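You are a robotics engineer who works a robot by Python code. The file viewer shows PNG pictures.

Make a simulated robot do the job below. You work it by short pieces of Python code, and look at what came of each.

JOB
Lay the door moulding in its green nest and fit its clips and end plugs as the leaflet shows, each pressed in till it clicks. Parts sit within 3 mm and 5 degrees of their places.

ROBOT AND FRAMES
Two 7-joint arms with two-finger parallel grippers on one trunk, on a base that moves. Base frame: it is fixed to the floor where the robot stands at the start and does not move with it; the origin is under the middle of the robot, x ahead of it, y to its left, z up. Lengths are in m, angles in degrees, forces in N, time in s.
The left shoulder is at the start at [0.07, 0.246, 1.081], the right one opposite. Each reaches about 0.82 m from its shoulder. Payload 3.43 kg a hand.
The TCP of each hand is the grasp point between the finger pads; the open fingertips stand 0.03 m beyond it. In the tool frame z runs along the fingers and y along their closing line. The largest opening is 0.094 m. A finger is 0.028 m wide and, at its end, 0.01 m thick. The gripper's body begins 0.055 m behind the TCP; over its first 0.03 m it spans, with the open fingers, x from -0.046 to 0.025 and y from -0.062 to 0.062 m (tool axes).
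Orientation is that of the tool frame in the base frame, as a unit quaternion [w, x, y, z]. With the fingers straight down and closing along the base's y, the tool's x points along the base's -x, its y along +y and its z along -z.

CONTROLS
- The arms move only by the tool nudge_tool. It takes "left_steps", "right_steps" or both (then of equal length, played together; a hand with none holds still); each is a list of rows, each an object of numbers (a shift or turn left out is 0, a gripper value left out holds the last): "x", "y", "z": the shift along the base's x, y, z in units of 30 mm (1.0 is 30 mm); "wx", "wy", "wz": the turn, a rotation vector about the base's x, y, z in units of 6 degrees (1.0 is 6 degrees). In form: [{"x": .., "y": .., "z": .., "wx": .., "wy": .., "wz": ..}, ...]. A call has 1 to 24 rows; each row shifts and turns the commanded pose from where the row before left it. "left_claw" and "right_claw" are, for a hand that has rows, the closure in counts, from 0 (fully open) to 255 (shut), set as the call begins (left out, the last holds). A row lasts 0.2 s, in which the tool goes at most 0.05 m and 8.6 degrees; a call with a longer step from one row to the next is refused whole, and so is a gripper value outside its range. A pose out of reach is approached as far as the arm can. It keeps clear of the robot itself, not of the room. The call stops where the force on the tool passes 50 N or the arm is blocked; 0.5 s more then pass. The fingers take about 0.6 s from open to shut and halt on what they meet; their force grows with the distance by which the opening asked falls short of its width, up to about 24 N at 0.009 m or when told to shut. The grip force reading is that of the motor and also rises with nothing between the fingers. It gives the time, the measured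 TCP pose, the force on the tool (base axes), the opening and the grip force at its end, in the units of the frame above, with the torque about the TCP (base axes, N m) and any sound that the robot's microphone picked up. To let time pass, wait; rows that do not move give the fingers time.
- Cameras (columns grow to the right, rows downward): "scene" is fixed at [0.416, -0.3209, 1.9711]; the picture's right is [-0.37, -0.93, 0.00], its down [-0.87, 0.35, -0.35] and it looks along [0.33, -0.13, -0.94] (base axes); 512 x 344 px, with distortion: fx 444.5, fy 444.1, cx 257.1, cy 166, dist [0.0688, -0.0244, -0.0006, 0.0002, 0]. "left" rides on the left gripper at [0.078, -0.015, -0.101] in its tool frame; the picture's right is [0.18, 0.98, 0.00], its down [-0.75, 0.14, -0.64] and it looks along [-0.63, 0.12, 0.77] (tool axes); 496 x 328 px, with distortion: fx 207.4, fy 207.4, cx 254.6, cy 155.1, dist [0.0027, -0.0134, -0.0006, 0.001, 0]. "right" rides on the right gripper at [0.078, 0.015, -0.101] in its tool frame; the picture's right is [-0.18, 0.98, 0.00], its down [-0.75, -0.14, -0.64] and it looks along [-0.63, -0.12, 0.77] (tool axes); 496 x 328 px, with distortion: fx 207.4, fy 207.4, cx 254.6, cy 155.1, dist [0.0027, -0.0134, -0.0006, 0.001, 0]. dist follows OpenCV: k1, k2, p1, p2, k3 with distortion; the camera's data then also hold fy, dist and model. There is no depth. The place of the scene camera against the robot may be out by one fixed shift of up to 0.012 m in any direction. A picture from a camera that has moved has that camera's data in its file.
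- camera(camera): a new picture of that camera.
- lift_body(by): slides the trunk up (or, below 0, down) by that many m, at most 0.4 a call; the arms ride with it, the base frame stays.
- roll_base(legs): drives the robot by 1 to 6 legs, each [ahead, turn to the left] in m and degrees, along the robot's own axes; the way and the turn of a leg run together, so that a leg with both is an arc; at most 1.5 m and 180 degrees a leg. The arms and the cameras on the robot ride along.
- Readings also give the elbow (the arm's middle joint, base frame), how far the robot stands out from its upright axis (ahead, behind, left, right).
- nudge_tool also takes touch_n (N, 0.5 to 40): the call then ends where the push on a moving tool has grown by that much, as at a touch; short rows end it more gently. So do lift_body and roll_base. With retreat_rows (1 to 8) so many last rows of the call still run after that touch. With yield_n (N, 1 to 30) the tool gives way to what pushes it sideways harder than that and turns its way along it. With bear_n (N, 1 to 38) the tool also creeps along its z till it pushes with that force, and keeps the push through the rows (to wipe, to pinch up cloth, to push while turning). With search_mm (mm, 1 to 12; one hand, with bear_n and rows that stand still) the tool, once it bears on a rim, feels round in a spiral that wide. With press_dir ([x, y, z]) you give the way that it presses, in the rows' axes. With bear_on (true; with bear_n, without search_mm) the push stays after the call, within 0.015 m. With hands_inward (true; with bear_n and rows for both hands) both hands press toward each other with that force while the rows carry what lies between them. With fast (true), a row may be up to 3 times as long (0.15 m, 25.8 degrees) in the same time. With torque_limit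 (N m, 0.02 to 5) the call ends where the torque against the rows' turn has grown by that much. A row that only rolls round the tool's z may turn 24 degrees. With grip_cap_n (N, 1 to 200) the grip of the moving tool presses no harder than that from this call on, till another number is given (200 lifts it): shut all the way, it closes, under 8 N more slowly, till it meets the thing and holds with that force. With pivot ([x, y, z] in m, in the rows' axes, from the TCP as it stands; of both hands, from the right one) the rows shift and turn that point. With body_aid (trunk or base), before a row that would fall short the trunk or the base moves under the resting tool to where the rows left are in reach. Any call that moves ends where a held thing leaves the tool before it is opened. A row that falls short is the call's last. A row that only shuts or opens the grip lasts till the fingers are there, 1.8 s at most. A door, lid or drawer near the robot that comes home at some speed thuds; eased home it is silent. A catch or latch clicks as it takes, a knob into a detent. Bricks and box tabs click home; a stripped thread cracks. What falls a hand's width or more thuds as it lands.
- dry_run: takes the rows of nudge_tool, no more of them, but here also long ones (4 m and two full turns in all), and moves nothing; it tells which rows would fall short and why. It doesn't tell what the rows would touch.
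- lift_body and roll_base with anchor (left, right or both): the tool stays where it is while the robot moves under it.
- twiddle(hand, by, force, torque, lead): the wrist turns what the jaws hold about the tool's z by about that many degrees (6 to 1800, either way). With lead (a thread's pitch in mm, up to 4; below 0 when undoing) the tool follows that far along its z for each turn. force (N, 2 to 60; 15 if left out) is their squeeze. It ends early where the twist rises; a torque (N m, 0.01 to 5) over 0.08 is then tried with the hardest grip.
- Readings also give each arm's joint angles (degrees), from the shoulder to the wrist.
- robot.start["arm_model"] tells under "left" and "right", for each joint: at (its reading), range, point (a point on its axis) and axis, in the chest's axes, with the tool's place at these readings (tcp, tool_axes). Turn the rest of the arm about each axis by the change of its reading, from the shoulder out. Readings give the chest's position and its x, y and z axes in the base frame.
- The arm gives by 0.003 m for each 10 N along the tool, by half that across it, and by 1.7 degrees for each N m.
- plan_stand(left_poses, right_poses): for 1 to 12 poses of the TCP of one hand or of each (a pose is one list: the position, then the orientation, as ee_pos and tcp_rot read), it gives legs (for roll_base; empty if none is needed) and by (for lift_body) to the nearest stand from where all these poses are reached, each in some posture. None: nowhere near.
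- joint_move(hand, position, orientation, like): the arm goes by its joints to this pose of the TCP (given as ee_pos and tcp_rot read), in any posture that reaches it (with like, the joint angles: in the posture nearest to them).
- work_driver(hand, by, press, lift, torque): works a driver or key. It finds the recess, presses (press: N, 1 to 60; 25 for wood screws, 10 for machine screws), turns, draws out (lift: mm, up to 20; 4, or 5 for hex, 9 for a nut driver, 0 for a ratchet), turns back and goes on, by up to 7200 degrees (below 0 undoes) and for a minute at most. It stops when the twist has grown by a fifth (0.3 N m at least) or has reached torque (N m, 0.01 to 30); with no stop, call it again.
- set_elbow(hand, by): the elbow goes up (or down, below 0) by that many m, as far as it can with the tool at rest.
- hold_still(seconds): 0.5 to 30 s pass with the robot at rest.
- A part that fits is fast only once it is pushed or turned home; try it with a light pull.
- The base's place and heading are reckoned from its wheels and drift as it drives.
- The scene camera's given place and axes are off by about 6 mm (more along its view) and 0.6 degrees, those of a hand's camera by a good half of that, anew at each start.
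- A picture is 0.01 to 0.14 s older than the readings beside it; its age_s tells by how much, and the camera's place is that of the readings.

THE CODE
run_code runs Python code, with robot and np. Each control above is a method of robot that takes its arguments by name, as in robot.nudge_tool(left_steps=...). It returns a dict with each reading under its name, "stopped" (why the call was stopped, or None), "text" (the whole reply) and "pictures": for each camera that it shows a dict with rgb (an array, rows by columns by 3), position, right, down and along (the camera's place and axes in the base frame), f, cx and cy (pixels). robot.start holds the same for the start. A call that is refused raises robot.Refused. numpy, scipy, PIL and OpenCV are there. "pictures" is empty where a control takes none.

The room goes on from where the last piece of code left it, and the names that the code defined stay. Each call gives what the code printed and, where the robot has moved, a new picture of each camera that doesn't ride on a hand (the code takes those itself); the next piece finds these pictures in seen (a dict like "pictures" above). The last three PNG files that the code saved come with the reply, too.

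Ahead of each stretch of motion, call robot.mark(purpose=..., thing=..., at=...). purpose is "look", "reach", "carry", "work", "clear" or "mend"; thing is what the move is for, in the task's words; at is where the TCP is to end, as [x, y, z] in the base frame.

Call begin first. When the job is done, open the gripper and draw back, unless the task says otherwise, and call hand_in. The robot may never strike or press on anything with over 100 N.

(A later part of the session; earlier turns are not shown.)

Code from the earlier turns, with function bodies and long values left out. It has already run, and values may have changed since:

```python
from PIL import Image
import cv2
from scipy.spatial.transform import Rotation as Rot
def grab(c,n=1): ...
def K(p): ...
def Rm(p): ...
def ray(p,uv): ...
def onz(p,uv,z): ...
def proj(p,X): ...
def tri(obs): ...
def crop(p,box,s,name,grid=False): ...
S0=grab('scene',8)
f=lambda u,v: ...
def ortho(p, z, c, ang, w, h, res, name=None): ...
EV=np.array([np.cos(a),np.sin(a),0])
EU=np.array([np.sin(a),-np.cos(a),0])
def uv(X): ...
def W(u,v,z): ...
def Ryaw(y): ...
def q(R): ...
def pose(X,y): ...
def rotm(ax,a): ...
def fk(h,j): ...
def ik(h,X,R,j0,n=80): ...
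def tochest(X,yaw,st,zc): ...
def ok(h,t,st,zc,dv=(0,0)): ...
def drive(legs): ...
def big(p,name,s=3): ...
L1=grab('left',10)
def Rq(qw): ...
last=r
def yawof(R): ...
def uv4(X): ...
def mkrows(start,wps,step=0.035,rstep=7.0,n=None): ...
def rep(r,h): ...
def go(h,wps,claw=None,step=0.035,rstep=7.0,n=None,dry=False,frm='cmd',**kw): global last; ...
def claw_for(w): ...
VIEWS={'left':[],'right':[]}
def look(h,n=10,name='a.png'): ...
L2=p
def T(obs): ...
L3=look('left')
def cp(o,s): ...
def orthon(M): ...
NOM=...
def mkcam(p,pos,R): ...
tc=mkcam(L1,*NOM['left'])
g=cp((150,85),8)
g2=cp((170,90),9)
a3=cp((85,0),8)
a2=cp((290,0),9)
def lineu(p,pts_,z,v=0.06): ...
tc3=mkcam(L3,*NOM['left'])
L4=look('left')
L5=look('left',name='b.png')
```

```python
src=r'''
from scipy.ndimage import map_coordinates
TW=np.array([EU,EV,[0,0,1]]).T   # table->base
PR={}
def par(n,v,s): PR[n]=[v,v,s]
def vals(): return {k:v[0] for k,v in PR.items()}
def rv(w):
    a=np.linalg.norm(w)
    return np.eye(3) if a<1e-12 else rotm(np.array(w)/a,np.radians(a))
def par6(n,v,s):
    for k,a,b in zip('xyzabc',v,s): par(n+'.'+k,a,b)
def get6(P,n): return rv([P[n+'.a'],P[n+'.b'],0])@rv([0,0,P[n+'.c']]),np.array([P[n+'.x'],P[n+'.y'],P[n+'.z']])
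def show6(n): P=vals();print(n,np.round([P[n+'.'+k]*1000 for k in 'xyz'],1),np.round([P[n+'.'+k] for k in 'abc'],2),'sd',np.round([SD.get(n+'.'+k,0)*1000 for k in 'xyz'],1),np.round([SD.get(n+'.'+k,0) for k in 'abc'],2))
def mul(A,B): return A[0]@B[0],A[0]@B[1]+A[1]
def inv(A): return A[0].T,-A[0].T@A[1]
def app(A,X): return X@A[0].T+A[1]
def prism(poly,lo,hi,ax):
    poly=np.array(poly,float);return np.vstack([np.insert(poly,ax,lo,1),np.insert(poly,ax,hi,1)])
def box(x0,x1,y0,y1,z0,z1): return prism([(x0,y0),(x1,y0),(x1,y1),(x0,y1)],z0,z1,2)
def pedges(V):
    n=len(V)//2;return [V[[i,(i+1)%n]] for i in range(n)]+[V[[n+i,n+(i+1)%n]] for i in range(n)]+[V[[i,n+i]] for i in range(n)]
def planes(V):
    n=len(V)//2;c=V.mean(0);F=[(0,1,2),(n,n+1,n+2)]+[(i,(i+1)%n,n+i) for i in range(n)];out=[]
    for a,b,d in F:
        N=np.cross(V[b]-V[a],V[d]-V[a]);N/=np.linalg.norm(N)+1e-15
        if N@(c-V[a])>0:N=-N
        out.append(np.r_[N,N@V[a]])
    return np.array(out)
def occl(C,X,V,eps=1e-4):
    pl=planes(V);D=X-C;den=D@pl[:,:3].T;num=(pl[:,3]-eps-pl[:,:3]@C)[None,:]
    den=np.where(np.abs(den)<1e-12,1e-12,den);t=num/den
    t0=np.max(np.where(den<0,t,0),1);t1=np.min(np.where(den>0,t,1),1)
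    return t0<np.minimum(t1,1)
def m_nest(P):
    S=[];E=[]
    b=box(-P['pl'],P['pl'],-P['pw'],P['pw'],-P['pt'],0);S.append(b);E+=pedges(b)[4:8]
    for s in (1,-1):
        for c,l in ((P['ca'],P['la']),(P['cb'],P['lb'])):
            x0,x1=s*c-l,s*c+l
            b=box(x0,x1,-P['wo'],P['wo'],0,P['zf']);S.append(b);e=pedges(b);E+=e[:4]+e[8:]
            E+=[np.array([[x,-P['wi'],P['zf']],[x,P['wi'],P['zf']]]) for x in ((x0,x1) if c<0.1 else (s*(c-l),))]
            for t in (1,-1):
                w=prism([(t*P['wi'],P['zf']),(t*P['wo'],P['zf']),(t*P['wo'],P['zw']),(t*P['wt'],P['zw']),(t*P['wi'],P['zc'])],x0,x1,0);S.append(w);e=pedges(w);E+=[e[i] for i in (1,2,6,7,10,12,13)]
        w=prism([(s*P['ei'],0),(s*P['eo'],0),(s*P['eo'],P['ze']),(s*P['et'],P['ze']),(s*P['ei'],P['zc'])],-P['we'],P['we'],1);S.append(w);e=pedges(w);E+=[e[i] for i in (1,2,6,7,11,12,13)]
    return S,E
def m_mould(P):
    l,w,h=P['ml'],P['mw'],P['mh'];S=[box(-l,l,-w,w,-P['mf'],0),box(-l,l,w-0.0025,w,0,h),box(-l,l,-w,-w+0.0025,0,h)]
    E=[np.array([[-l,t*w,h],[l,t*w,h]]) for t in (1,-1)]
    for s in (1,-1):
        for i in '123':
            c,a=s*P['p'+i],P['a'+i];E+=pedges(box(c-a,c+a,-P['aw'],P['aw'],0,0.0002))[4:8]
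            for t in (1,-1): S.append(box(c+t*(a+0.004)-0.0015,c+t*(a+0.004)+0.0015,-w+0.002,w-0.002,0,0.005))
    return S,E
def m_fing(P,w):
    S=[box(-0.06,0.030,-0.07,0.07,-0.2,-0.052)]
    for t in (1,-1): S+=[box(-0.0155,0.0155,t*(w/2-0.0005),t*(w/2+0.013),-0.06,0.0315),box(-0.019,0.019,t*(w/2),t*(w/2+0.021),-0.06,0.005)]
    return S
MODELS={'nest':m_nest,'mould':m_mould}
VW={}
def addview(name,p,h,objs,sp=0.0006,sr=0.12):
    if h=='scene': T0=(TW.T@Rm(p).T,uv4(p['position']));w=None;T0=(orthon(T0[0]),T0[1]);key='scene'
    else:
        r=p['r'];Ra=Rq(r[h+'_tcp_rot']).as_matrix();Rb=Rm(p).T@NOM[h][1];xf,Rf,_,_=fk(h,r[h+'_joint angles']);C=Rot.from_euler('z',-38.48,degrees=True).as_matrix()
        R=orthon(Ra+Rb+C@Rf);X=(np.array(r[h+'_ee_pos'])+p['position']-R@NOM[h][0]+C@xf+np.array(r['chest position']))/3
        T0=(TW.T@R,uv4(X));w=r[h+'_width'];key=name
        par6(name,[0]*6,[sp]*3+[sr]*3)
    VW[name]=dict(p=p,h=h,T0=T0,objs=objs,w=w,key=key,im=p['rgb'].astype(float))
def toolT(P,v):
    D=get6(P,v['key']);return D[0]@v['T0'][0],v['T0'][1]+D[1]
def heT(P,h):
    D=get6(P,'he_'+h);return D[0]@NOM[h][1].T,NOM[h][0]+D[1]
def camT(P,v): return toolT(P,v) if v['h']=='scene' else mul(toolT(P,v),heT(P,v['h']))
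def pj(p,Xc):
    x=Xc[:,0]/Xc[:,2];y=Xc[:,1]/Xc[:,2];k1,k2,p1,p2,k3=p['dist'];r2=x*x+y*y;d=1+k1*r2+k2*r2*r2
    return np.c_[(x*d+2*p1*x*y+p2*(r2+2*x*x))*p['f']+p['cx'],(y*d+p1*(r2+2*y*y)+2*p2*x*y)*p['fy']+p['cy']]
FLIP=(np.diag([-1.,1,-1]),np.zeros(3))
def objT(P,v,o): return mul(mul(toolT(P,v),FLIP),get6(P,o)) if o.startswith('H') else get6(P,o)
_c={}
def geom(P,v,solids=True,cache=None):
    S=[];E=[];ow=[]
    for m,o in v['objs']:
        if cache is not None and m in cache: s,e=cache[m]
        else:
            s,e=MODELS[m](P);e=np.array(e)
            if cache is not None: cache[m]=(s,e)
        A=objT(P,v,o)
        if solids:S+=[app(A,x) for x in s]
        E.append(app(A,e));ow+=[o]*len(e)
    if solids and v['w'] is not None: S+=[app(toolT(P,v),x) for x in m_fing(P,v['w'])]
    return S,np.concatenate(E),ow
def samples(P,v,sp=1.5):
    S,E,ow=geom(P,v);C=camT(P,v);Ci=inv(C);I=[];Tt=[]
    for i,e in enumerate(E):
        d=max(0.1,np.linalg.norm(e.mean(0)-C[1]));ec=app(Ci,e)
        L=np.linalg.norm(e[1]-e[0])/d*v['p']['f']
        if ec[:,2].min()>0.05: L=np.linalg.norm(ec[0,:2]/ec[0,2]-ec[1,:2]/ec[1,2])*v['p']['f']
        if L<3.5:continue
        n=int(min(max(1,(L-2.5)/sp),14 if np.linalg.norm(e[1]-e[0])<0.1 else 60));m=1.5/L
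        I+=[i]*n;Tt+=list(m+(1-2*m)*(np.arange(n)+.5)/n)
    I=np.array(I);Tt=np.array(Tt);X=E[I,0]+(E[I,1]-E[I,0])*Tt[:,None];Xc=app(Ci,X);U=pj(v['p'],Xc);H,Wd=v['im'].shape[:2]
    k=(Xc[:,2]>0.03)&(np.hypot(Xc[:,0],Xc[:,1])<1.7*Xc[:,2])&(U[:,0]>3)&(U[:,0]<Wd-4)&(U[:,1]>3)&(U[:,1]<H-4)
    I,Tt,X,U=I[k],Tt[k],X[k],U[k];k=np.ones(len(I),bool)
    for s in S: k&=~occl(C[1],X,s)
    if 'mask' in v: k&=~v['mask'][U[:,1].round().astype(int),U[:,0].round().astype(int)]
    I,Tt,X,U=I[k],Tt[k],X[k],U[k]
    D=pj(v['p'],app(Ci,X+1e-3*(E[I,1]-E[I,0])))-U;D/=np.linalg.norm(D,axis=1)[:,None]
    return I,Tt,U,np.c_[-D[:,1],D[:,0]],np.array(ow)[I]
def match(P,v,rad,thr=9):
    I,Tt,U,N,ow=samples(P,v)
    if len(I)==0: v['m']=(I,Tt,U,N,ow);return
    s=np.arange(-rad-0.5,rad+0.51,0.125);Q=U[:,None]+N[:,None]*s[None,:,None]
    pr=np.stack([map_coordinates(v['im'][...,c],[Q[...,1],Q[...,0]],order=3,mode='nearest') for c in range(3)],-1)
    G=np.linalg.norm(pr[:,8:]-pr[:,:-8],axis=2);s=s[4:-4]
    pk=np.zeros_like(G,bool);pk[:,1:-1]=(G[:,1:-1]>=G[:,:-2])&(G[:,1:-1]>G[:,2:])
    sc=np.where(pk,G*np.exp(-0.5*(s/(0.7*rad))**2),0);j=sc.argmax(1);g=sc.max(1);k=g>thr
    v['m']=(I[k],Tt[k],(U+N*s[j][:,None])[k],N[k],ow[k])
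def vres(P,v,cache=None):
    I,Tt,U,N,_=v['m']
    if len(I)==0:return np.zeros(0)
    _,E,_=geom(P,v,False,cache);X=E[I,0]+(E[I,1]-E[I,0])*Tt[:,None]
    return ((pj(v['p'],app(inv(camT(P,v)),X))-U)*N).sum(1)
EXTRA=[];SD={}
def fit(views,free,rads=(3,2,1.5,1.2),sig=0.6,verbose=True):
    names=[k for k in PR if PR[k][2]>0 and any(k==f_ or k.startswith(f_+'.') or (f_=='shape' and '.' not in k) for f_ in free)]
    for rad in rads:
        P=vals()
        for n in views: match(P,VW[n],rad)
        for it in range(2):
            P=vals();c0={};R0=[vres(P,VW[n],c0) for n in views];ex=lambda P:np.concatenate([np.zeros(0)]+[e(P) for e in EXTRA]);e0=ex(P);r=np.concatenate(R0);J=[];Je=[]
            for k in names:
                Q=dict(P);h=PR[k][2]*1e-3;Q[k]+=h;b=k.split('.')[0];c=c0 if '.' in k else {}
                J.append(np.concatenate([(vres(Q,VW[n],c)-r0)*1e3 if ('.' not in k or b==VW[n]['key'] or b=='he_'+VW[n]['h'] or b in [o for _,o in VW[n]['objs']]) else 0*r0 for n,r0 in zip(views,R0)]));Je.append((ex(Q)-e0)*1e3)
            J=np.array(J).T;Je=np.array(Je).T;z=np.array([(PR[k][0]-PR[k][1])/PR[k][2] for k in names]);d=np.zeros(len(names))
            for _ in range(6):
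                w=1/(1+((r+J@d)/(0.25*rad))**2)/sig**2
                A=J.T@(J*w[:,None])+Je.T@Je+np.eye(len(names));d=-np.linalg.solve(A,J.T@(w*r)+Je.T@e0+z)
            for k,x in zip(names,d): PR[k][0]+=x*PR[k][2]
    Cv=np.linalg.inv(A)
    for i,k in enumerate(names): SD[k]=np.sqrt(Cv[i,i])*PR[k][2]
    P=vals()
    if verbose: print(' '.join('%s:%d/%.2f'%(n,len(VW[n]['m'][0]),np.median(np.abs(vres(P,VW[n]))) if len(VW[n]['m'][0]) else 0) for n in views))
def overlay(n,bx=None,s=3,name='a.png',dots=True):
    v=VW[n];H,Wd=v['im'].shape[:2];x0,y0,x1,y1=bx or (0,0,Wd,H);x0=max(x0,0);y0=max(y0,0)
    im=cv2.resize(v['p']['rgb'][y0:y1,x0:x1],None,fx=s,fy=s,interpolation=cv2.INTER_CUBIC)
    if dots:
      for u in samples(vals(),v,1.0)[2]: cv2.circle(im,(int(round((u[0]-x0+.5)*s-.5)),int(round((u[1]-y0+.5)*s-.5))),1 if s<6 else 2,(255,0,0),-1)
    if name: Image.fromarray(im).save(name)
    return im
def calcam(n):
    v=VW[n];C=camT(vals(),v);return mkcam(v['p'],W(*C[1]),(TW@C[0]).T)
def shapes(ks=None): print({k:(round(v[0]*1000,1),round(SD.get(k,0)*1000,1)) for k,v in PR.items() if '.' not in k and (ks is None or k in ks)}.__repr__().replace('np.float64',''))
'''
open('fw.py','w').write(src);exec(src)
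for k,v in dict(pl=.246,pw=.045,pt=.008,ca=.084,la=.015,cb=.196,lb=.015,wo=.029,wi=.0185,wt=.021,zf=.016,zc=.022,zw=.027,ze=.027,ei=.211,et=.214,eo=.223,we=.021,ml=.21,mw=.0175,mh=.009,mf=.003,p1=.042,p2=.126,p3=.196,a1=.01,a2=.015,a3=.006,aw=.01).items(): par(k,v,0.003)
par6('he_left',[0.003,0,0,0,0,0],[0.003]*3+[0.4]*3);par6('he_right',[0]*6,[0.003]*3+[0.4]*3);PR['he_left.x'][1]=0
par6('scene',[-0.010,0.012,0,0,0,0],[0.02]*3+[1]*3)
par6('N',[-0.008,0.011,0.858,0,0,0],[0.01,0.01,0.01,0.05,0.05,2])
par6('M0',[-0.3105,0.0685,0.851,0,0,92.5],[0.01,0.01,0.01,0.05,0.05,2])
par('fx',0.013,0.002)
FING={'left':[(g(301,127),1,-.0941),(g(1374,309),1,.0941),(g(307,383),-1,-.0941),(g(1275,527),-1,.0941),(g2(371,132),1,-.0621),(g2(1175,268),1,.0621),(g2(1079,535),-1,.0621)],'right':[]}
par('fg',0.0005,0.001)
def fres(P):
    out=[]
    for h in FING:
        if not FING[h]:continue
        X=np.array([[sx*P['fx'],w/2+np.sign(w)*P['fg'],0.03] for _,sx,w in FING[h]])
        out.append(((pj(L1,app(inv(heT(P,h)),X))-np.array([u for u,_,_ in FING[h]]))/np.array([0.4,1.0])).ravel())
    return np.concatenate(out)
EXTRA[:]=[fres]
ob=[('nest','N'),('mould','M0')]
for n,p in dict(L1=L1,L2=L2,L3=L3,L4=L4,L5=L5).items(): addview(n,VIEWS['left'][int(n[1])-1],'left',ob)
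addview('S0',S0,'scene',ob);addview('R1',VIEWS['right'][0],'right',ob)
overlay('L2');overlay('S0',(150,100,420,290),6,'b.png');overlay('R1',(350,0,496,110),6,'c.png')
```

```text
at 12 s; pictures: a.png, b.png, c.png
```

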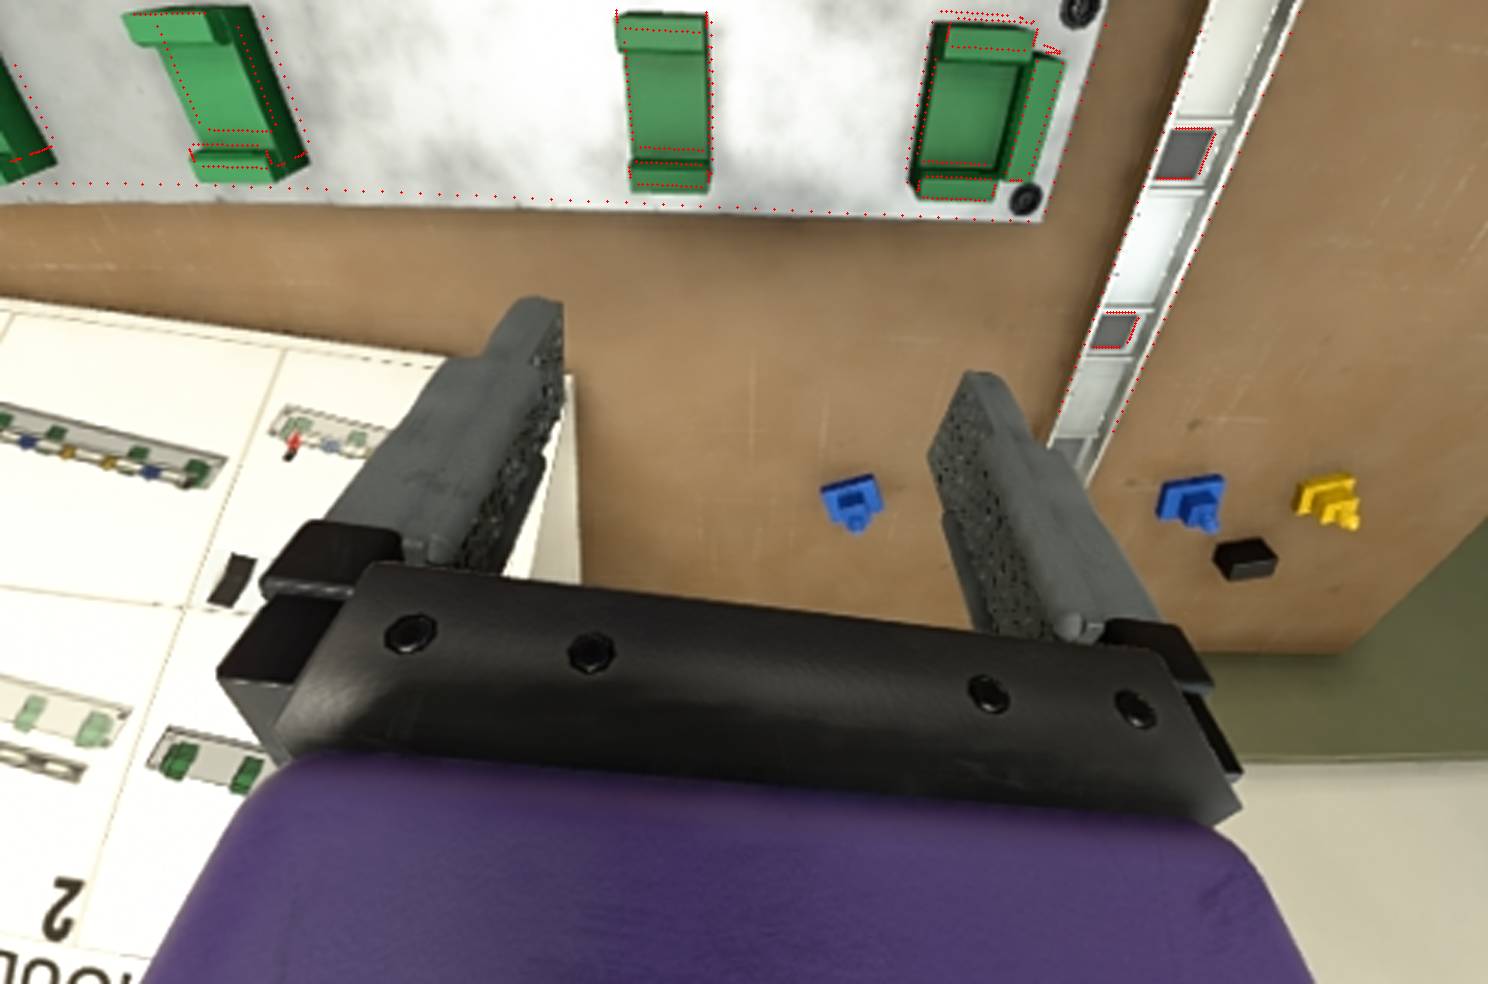

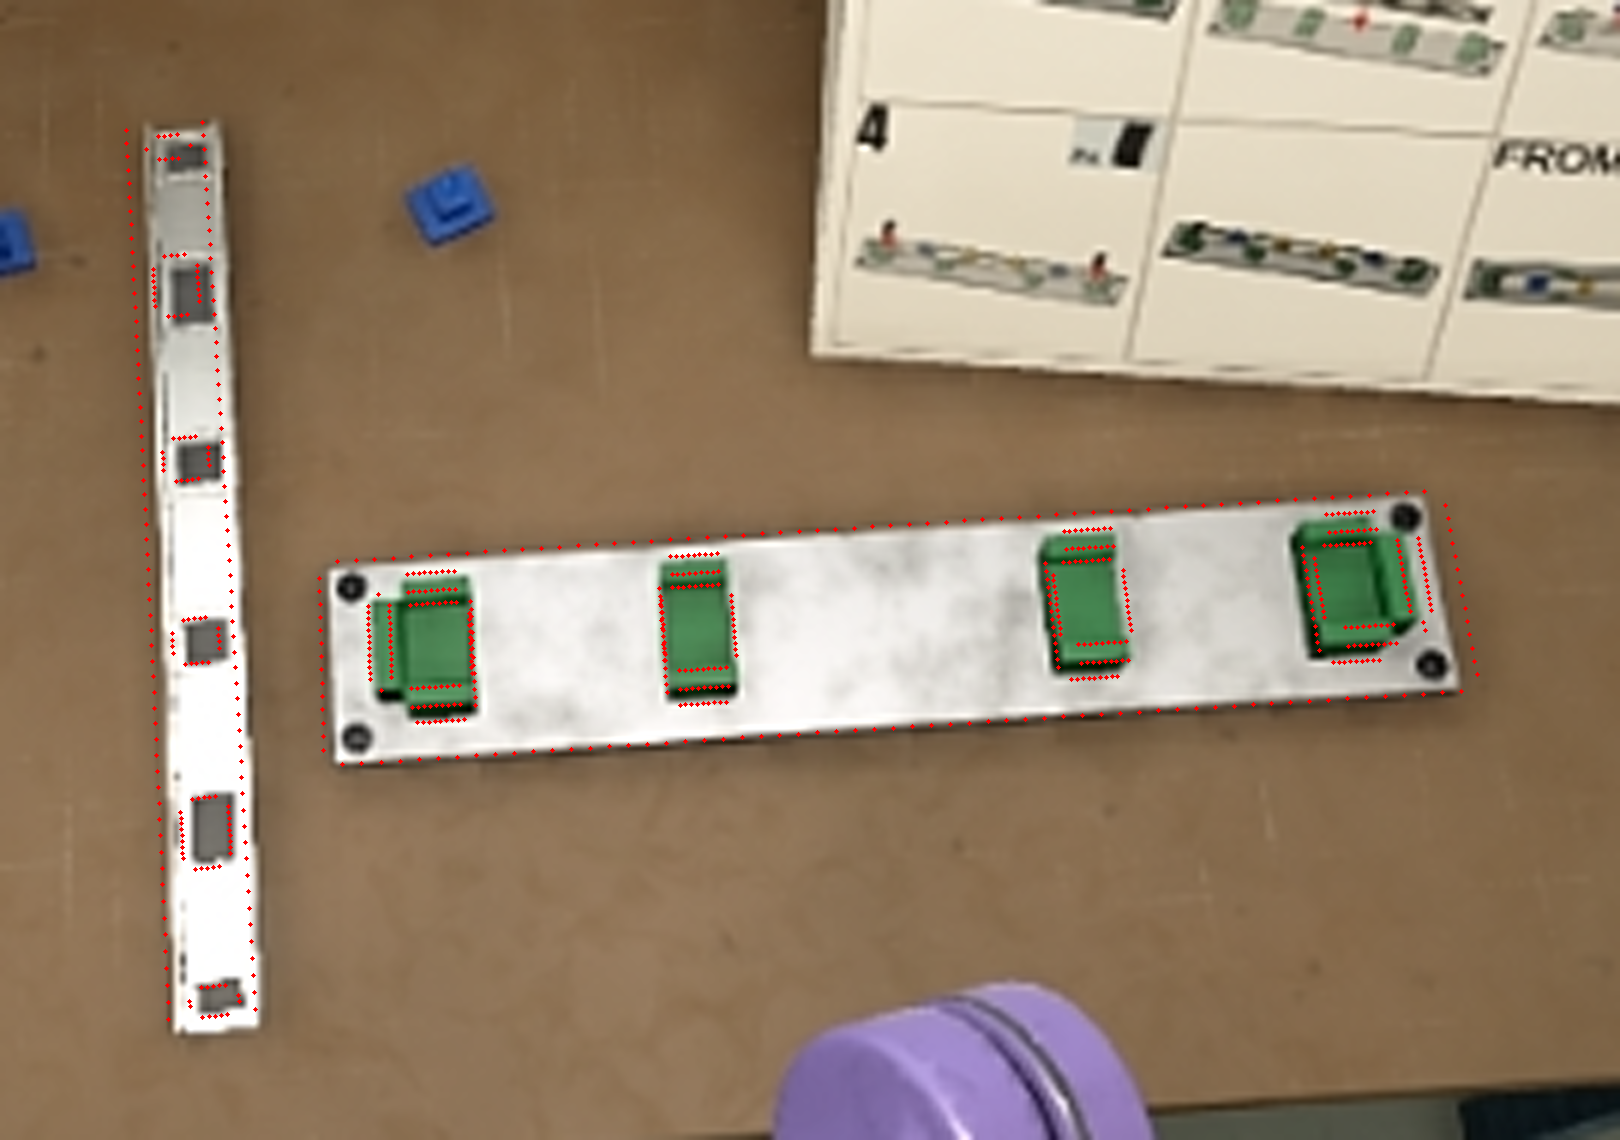

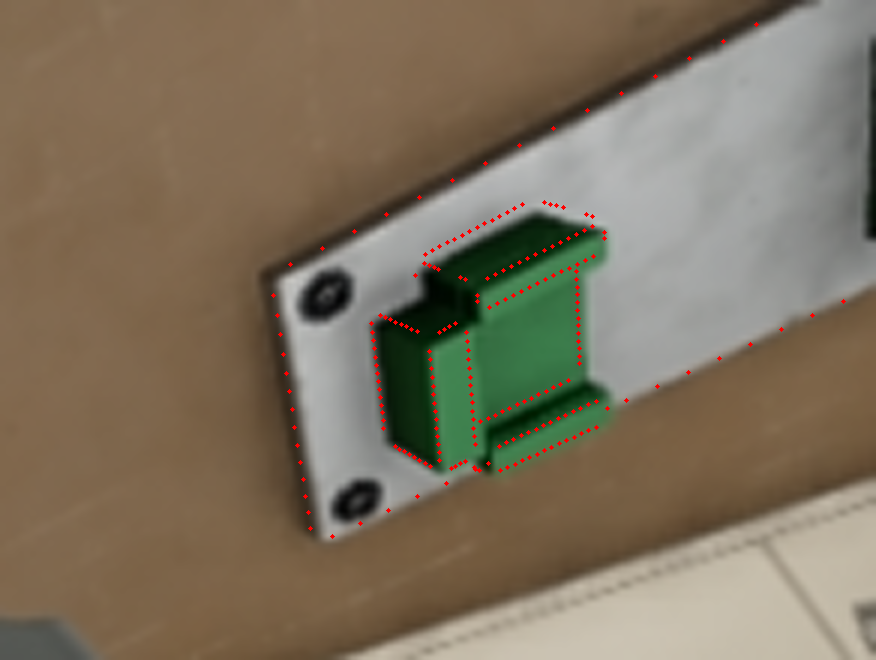

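```python
import time
PR['N.y'][0]=0.0135;PR['N.c'][0]=0.4;PR['scene.z'][0]=0.02;PR['scene.x'][0]=-0.008;PR['scene.y'][0]=0.005
t=time.time()
fit(['S0'],['scene'],rads=(4,3,2))
AV=['L1','L2','L3','L4','L5','S0','R1']
fit(AV,AV+['scene','N','M0','he_left','he_right'],rads=(4,3))
fit(AV,AV+['scene','N','M0','he_left','he_right','shape'],rads=(3,2,2,1.5,1.2))
print(time.time()-t)
shapes()
for n in ['N','M0','he_left','he_right','scene','L1','L2','L3','L4','L5']:show6(n)
overlay('L2',(0,0,450,130),4);overlay('S0',(150,100,420,290),6,'b.png');overlay('L5',(0,0,330,210),5,'c.png')
```

```text
S0:589/0.27
L1:80/0.21 L2:586/0.37 L3:283/0.30 L4:249/0.35 L5:248/0.34 S0:590/0.31 R1:199/0.50
L1:80/0.10 L2:641/0.16 L3:289/0.10 L4:277/0.08 L5:268/0.14 S0:588/0.17 R1:199/0.15
2.413517475128174
{'pl': ((244.2), (0.5)), 'pw': ((43.6), (0.1)), 'pt': ((8.0), (3.0)), 'ca': ((83.8), (0.2)), 'la': ((14.9), (0.1)), 'cb': ((195.8), (0.4)), 'lb': ((14.9), (0.1)), 'wo': ((27.8), (0.1)), 'wi': ((17.8), (0.1)), 'wt': ((19.5), (0.1)), 'zf': ((17.4), (0.2)), 'zc': ((22.0), (3.0)), 'zw': ((26.9), (0.2)), 'ze': ((26.8), (0.2)), 'ei': ((211.0), (3.0)), 'et': ((212.6), (0.4)), 'eo': ((223.6), (0.4)), 'we': ((19.9), (0.1)), 'ml': ((210.0), (3.0)), 'mw': ((17.0), (0.1)), 'mh': ((9.5), (0.3)), 'mf': ((3.0), (3.0)), 'p1': ((42.0), (0.2)), 'p2': ((124.9), (0.5)), 'p3': ((195.7), (0.6)), 'a1': ((9.9), (0.1)), 'a2': ((14.6), (0.3)), 'a3': ((6.9), (0.4)), 'aw': ((9.9), (0.1)), 'fx': ((13.1), (0.3)), 'fg': ((0.5), (0.4))}
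N [ -8.7  14.4 860.4] [-0.01 -0.03  0.81] sd [0.5 1.  1.4] [0.05 0.05 0.12]
M0 [-309.6   68.6  851.6] [2.000e-02 0.000e+00 9.237e+01] sd [0.4 1.  1.5] [0.05 0.05 0.13]
he_left [3.7 0.8 1.1] [-0.03  0.04  0.18] sd [0.8 0.4 1.2] [0.09 0.12 0.13]
he_right [-3.3  2.7 -0.2] [-0.02 -0.15  0.04] sd [2.  1.9 2. ] [0.24 0.26 0.23]
scene [-13.5   6.9  19.9] [ 0.13 -0.31  0.63] sd [4.6 5.5 2.7] [0.28 0.21 0.13]
L1 [ 0.2 -0.2 -0.2] [-0.05 -0.13 -0.02] sd [0.6 0.5 0.5] [0.1  0.09 0.08]
L2 [0.1 0.  0. ] [-0.05  0.02 -0.04] sd [0.4 0.4 0.4] [0.09 0.08 0.06]
L3 [0.3 0.1 0.6] [0.06 0.01 0.06] sd [0.3 0.3 0.4] [0.1  0.09 0.06]
L4 [ 0.  -0.2 -0.5] [0.01 0.06 0.  ] sd [0.3 0.3 0.3] [0.09 0.09 0.07]
L5 [-0.7  0.   0. ] [-0.01  0.07 -0.03] sd [0.3 0.3 0.3] [0.09 0.09 0.07]
at 12 s; pictures: a.png, b.png, c.png
```

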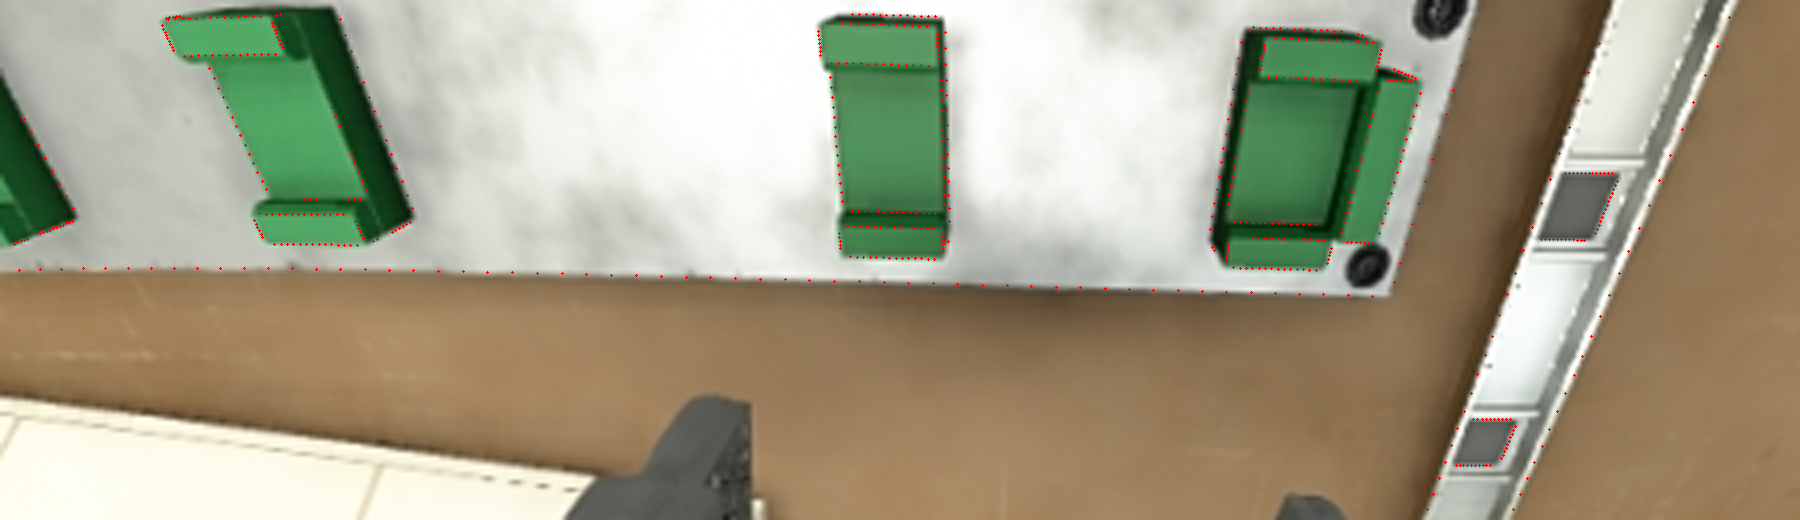

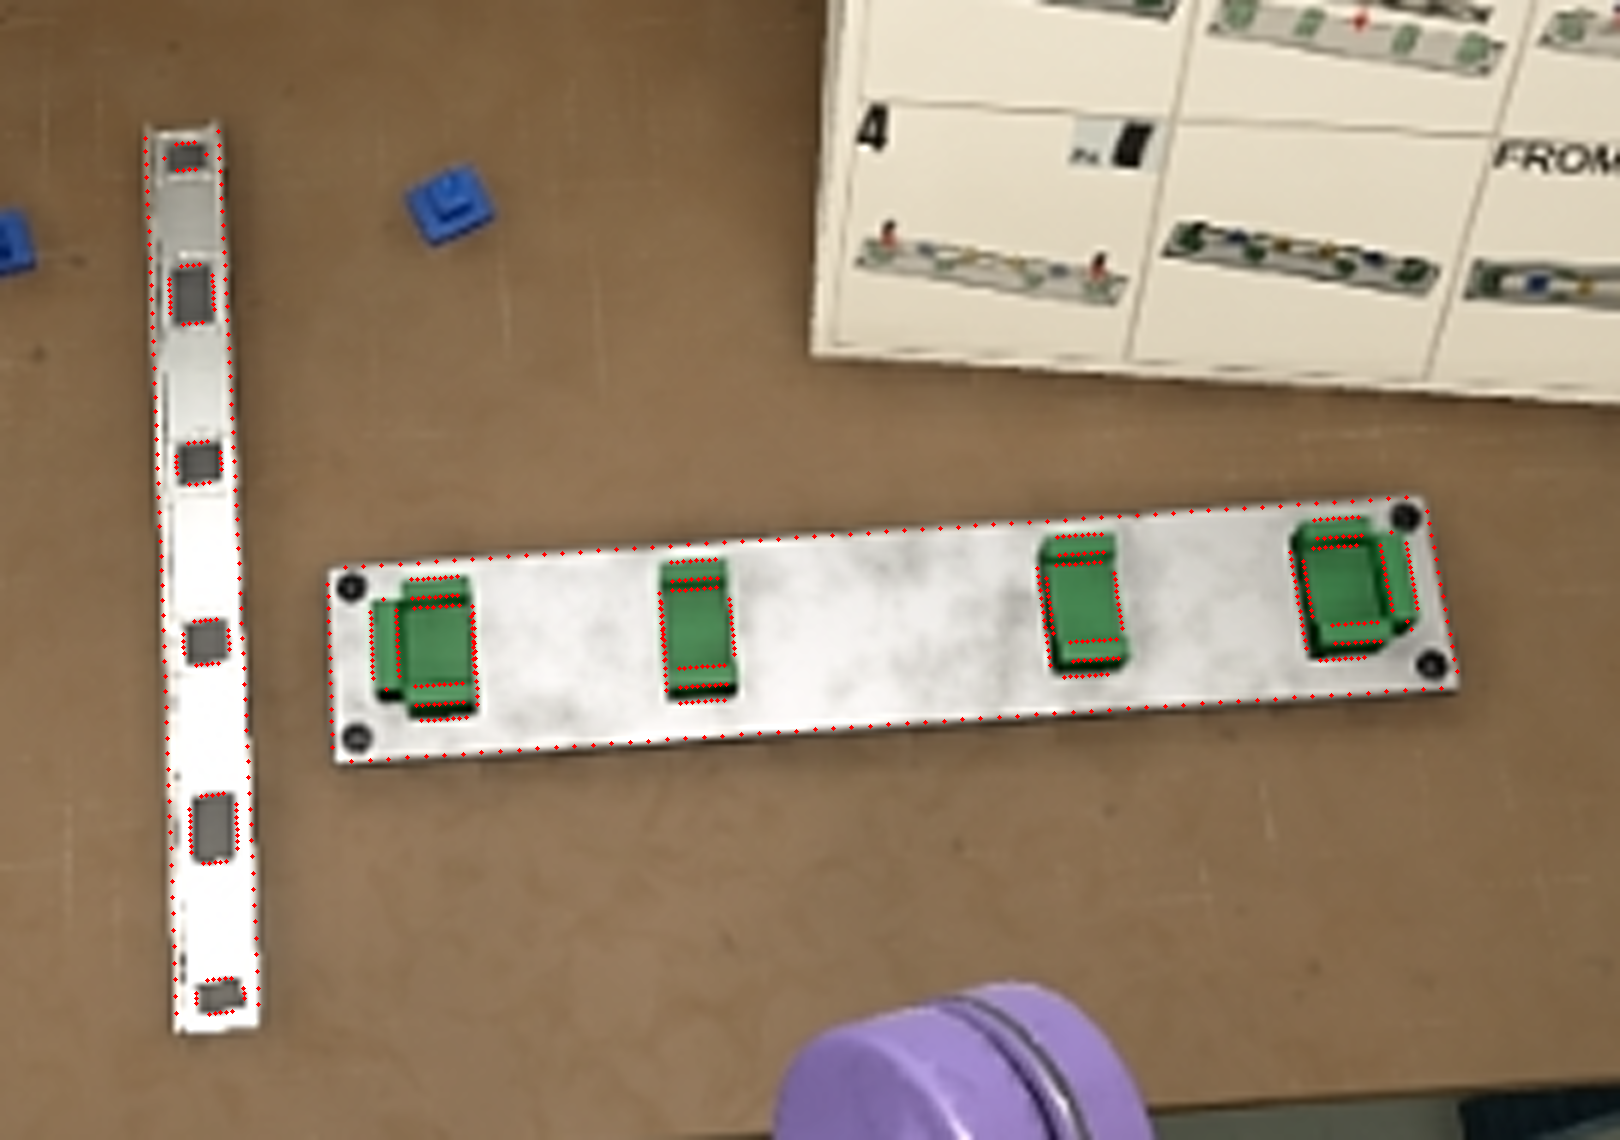

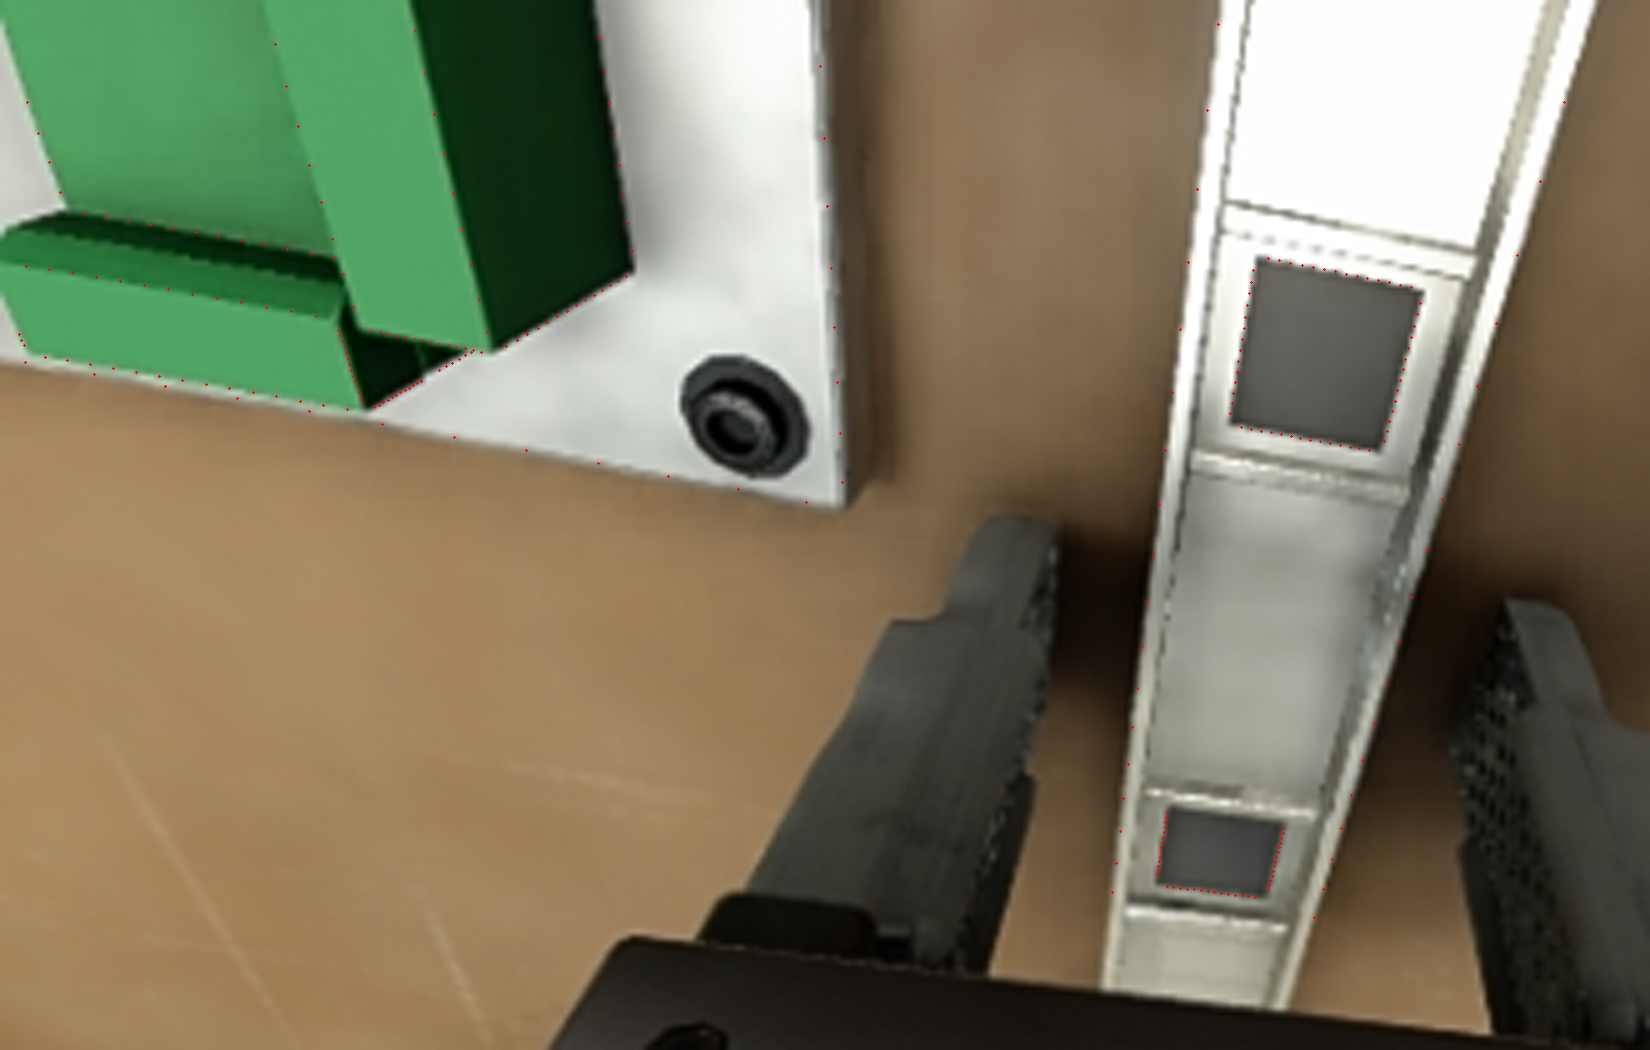

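```python
def grip(h,claw,**kw):
    global last
    last=robot.nudge_tool(**{h+'_steps':[{}],h+'_claw':int(claw)},**kw);rep(last,h);return last
grip('left',255)
L6=look('left')
go('left',[(W(-0.31,0.0695,0.925),-15.5),(W(-0.27,0.06,0.95),0),(W(-0.05,0.018,0.95),68),(W(-0.0087,0.0144,0.93),72.8)],dry=True)
go('left',[(W(-0.31,0.0695,0.925),-15.5),(W(-0.28,0.03,0.95),-55),(W(-0.2,0.01,0.95),-90),(W(-0.0087,0.0144,0.93),-107.2)],dry=True)
```

```text
left t 13.0 uvz [-0.3095  0.0685  0.8803] fk [-0.3097  0.0682  0.8802] cmd [-0.31    0.0695  0.88  ] yaw -15.51 tilt [-0.11 -0.02] F [-0.5  0.6 -0.1] M [-0.01, -0.1, 0.03] w 0.0339 g 24.0 stop None j [149.2, 92.8, 29.9, 125.3, -56.8, -110.5, 92.5] chestz 1.0804
{'left_mean force': [-0.2, 0.0, 0.16], 'right_mean force': [0.13, 0.15, 0.02], "left joints allow a turn about the tool's z of": [260.0, -80.0]}
view 5 cam in tool [ 0.0788 -0.0144 -0.1015] vs cmd [ 0.0798 -0.015  -0.1018]
16 every row is in reach
19 every row is in reach
at 13 s; pictures: scene, a.png
```

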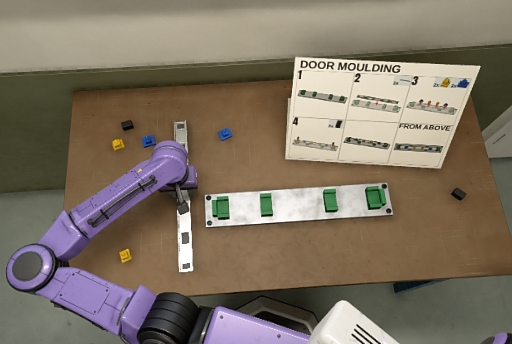

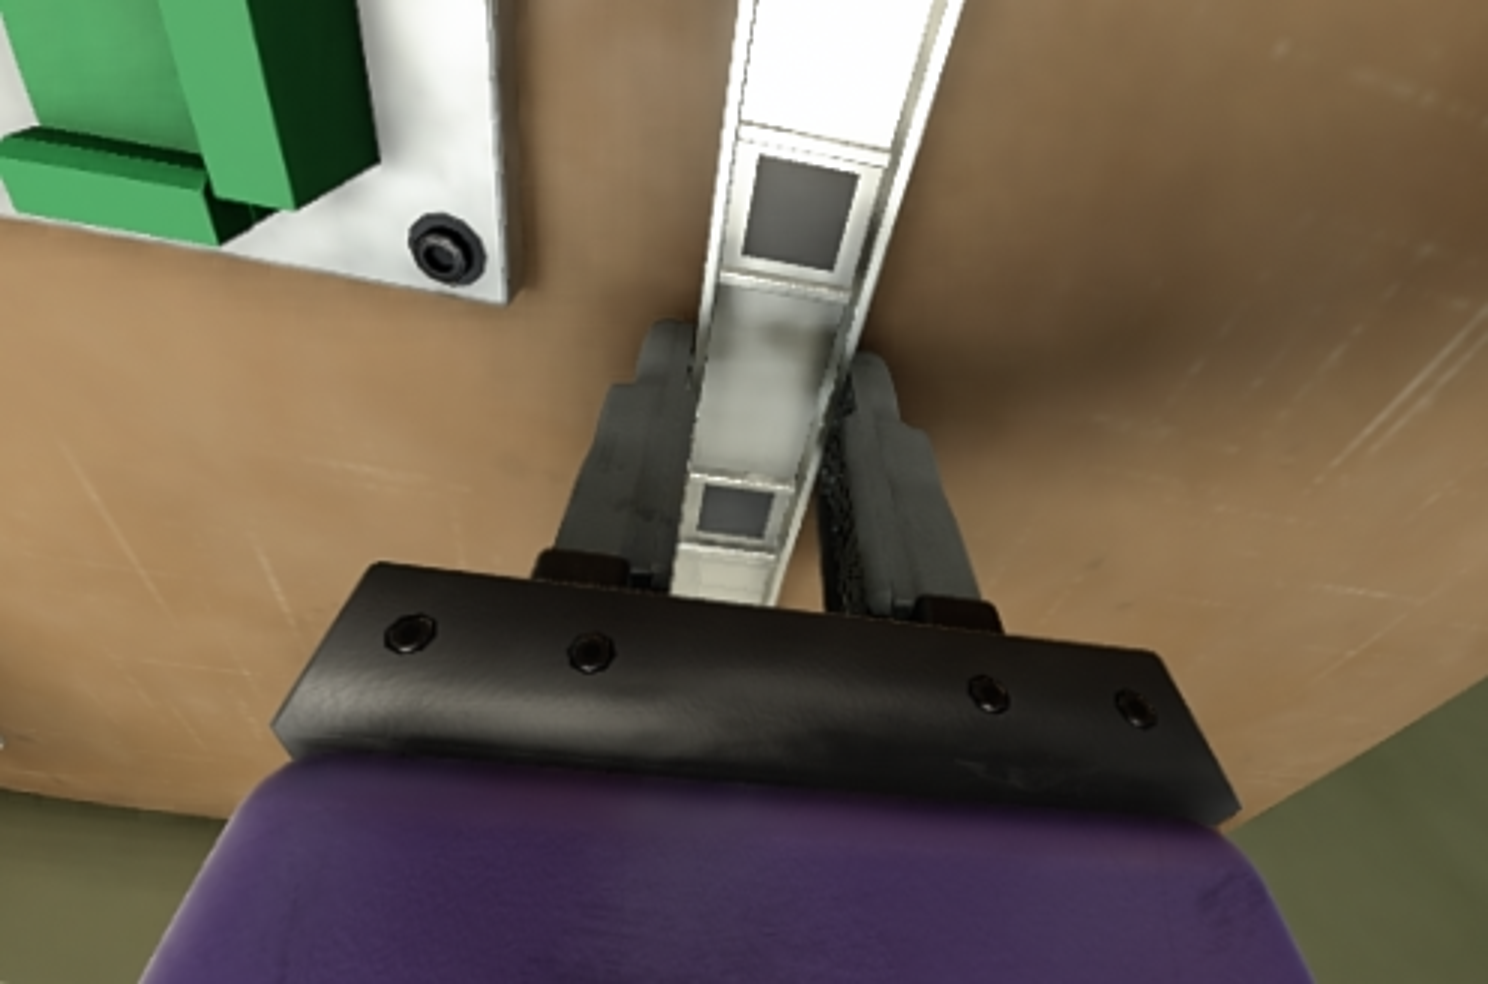

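```python
robot.mark(purpose='carry',thing='door moulding',at=[float(t) for t in W(-0.0087,0.0144,0.909)])
go('left',[(W(-0.31,0.0695,0.925),-15.5),(W(-0.27,0.06,0.95),0),(W(-0.05,0.018,0.95),68),(W(-0.0087,0.0144,0.93),72.8)],step=0.027,rstep=6)
L7=look('left');S2=grab('scene',4)
par6('HM',[0,0,-0.0284,0,0,0],[0.004,0.002,0.003,1,1,1])
addview('L7',L7,'left',[('nest','N'),('mould','HM')])
overlay('L7')
```

```text
left t 17.4 uvz [-0.0082  0.0143  0.9303] fk [-0.0079  0.0139  0.9299] cmd [-0.0087  0.0144  0.93  ] yaw 72.75 tilt [ 0.03 -0.16] F [-0.8  0.7 -2.6] M [0.0, -0.04, -0.01] w 0.0339 g 24.2 stop None j [148.9, 5.6, 33.1, 109.1, -11.6, -58.2, 172.2] chestz 1.0802
{"left joints allow a turn about the tool's z of": [360.0, -30.0]}
view 6 cam in tool [ 0.0776 -0.0134 -0.101 ] vs cmd [ 0.078  -0.0135 -0.1013]
at 17 s; pictures: scene, a.png
```

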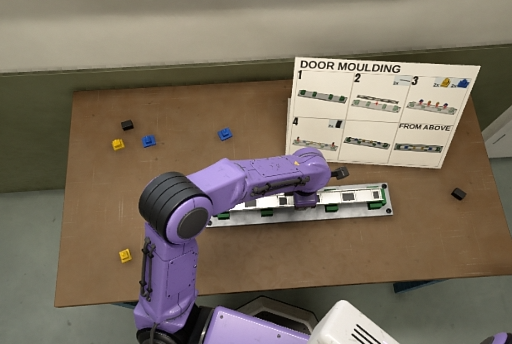

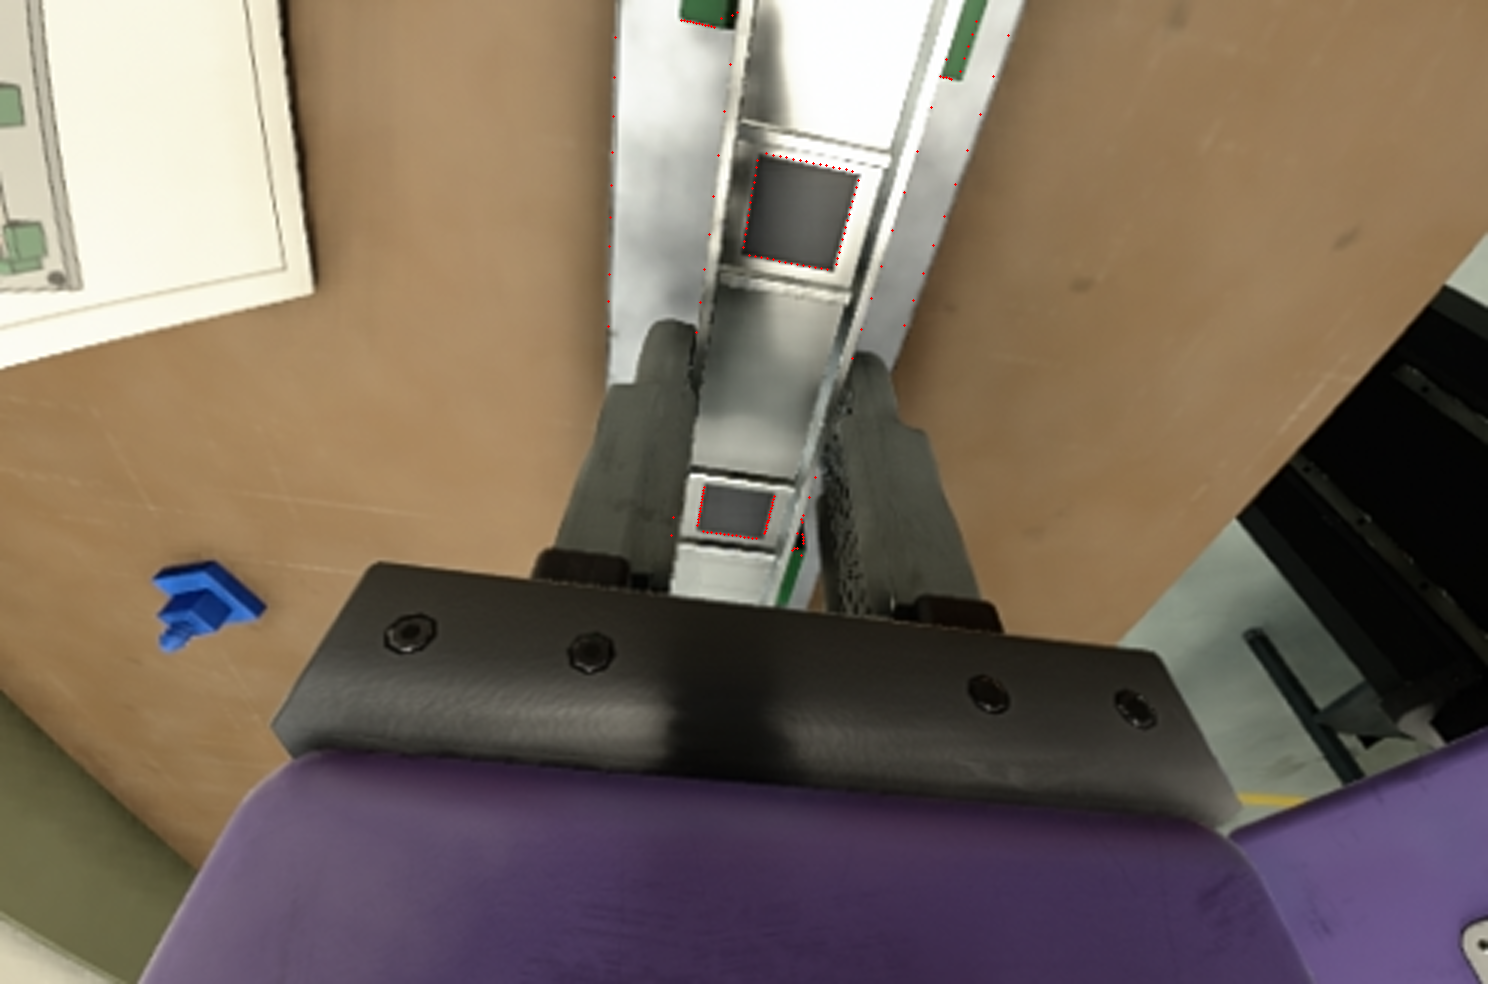

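```python
addview('L6',L6,'left',[('nest','N'),('mould','HM')])
AV+=['L6','L7']
GL=['scene','N','M0','he_left','he_right','shape']
fit(AV,AV+GL+['HM'],rads=(2,1.5,1.2,1.2))
shapes()
for n in ['N','M0','HM','he_left','L7']:show6(n)
def rel(n,held,tgt):
    P=vals();A=mul(inv(get6(P,tgt)),objT(P,VW[n],held));e=Rot.from_matrix(A[0]).as_euler('zyx',degrees=True);print('rel mm',(A[1]*1000).round(2),'yaw,pitch,roll',e.round(2));return A[1],e
rel('L7','HM','N');rel('L6','HM','M0')
overlay('L7',(180,0,360,210),6)
crop(S2,(190,165,410,240),7,'b.png')
```

```text
L1:80/0.17 L2:642/0.17 L3:286/0.08 L4:277/0.08 L5:268/0.11 S0:589/0.18 R1:197/0.16 L6:255/0.09 L7:157/0.17
{'pl': ((244.2), (0.4)), 'pw': ((43.6), (0.1)), 'pt': ((8.0), (3.0)), 'ca': ((83.8), (0.2)), 'la': ((14.8), (0.1)), 'cb': ((195.8), (0.3)), 'lb': ((14.9), (0.0)), 'wo': ((27.8), (0.1)), 'wi': ((17.8), (0.1)), 'wt': ((19.5), (0.1)), 'zf': ((17.4), (0.2)), 'zc': ((22.0), (3.0)), 'zw': ((26.9), (0.2)), 'ze': ((26.8), (0.2)), 'ei': ((211.0), (3.0)), 'et': ((212.5), (0.3)), 'eo': ((223.5), (0.3)), 'we': ((19.9), (0.1)), 'ml': ((210.0), (3.0)), 'mw': ((17.0), (0.1)), 'mh': ((9.6), (0.3)), 'mf': ((3.0), (3.0)), 'p1': ((42.0), (0.2)), 'p2': ((124.8), (0.5)), 'p3': ((195.6), (0.6)), 'a1': ((9.9), (0.1)), 'a2': ((14.6), (0.3)), 'a3': ((7.0), (0.4)), 'aw': ((9.9), (0.0)), 'fx': ((13.2), (0.3)), 'fg': ((0.7), (0.3))}
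N [ -8.6  13.9 860.9] [-0.01 -0.03  0.78] sd [0.4 0.5 0.9] [0.05 0.05 0.11]
M0 [-309.4   68.2  851.9] [1.000e-02 0.000e+00 9.233e+01] sd [0.3 0.6 1. ] [0.05 0.05 0.12]
HM [  0.3  -0.1 -28.6] [-0.23 -0.28 -0.09] sd [0.5 0.2 0.9] [0.5  0.23 0.13]
he_left [3.9 0.8 0.6] [-0.02  0.07  0.22] sd [0.6 0.3 0.8] [0.08 0.1  0.11]
L7 [-0.1  0.3  0.1] [ 0.02 -0.02  0.01] sd [0.5 0.5 0.4] [0.11 0.12 0.09]
rel mm [1.000e-01 3.000e-02 4.071e+01] yaw,pitch,roll [1.7988e+02 1.7000e-01 1.3000e-01]
rel mm [ 0.26  0.78 -0.25] yaw,pitch,roll [-0.08 -0.26 -0.07]
at 17 s; pictures: a.png, b.png
```

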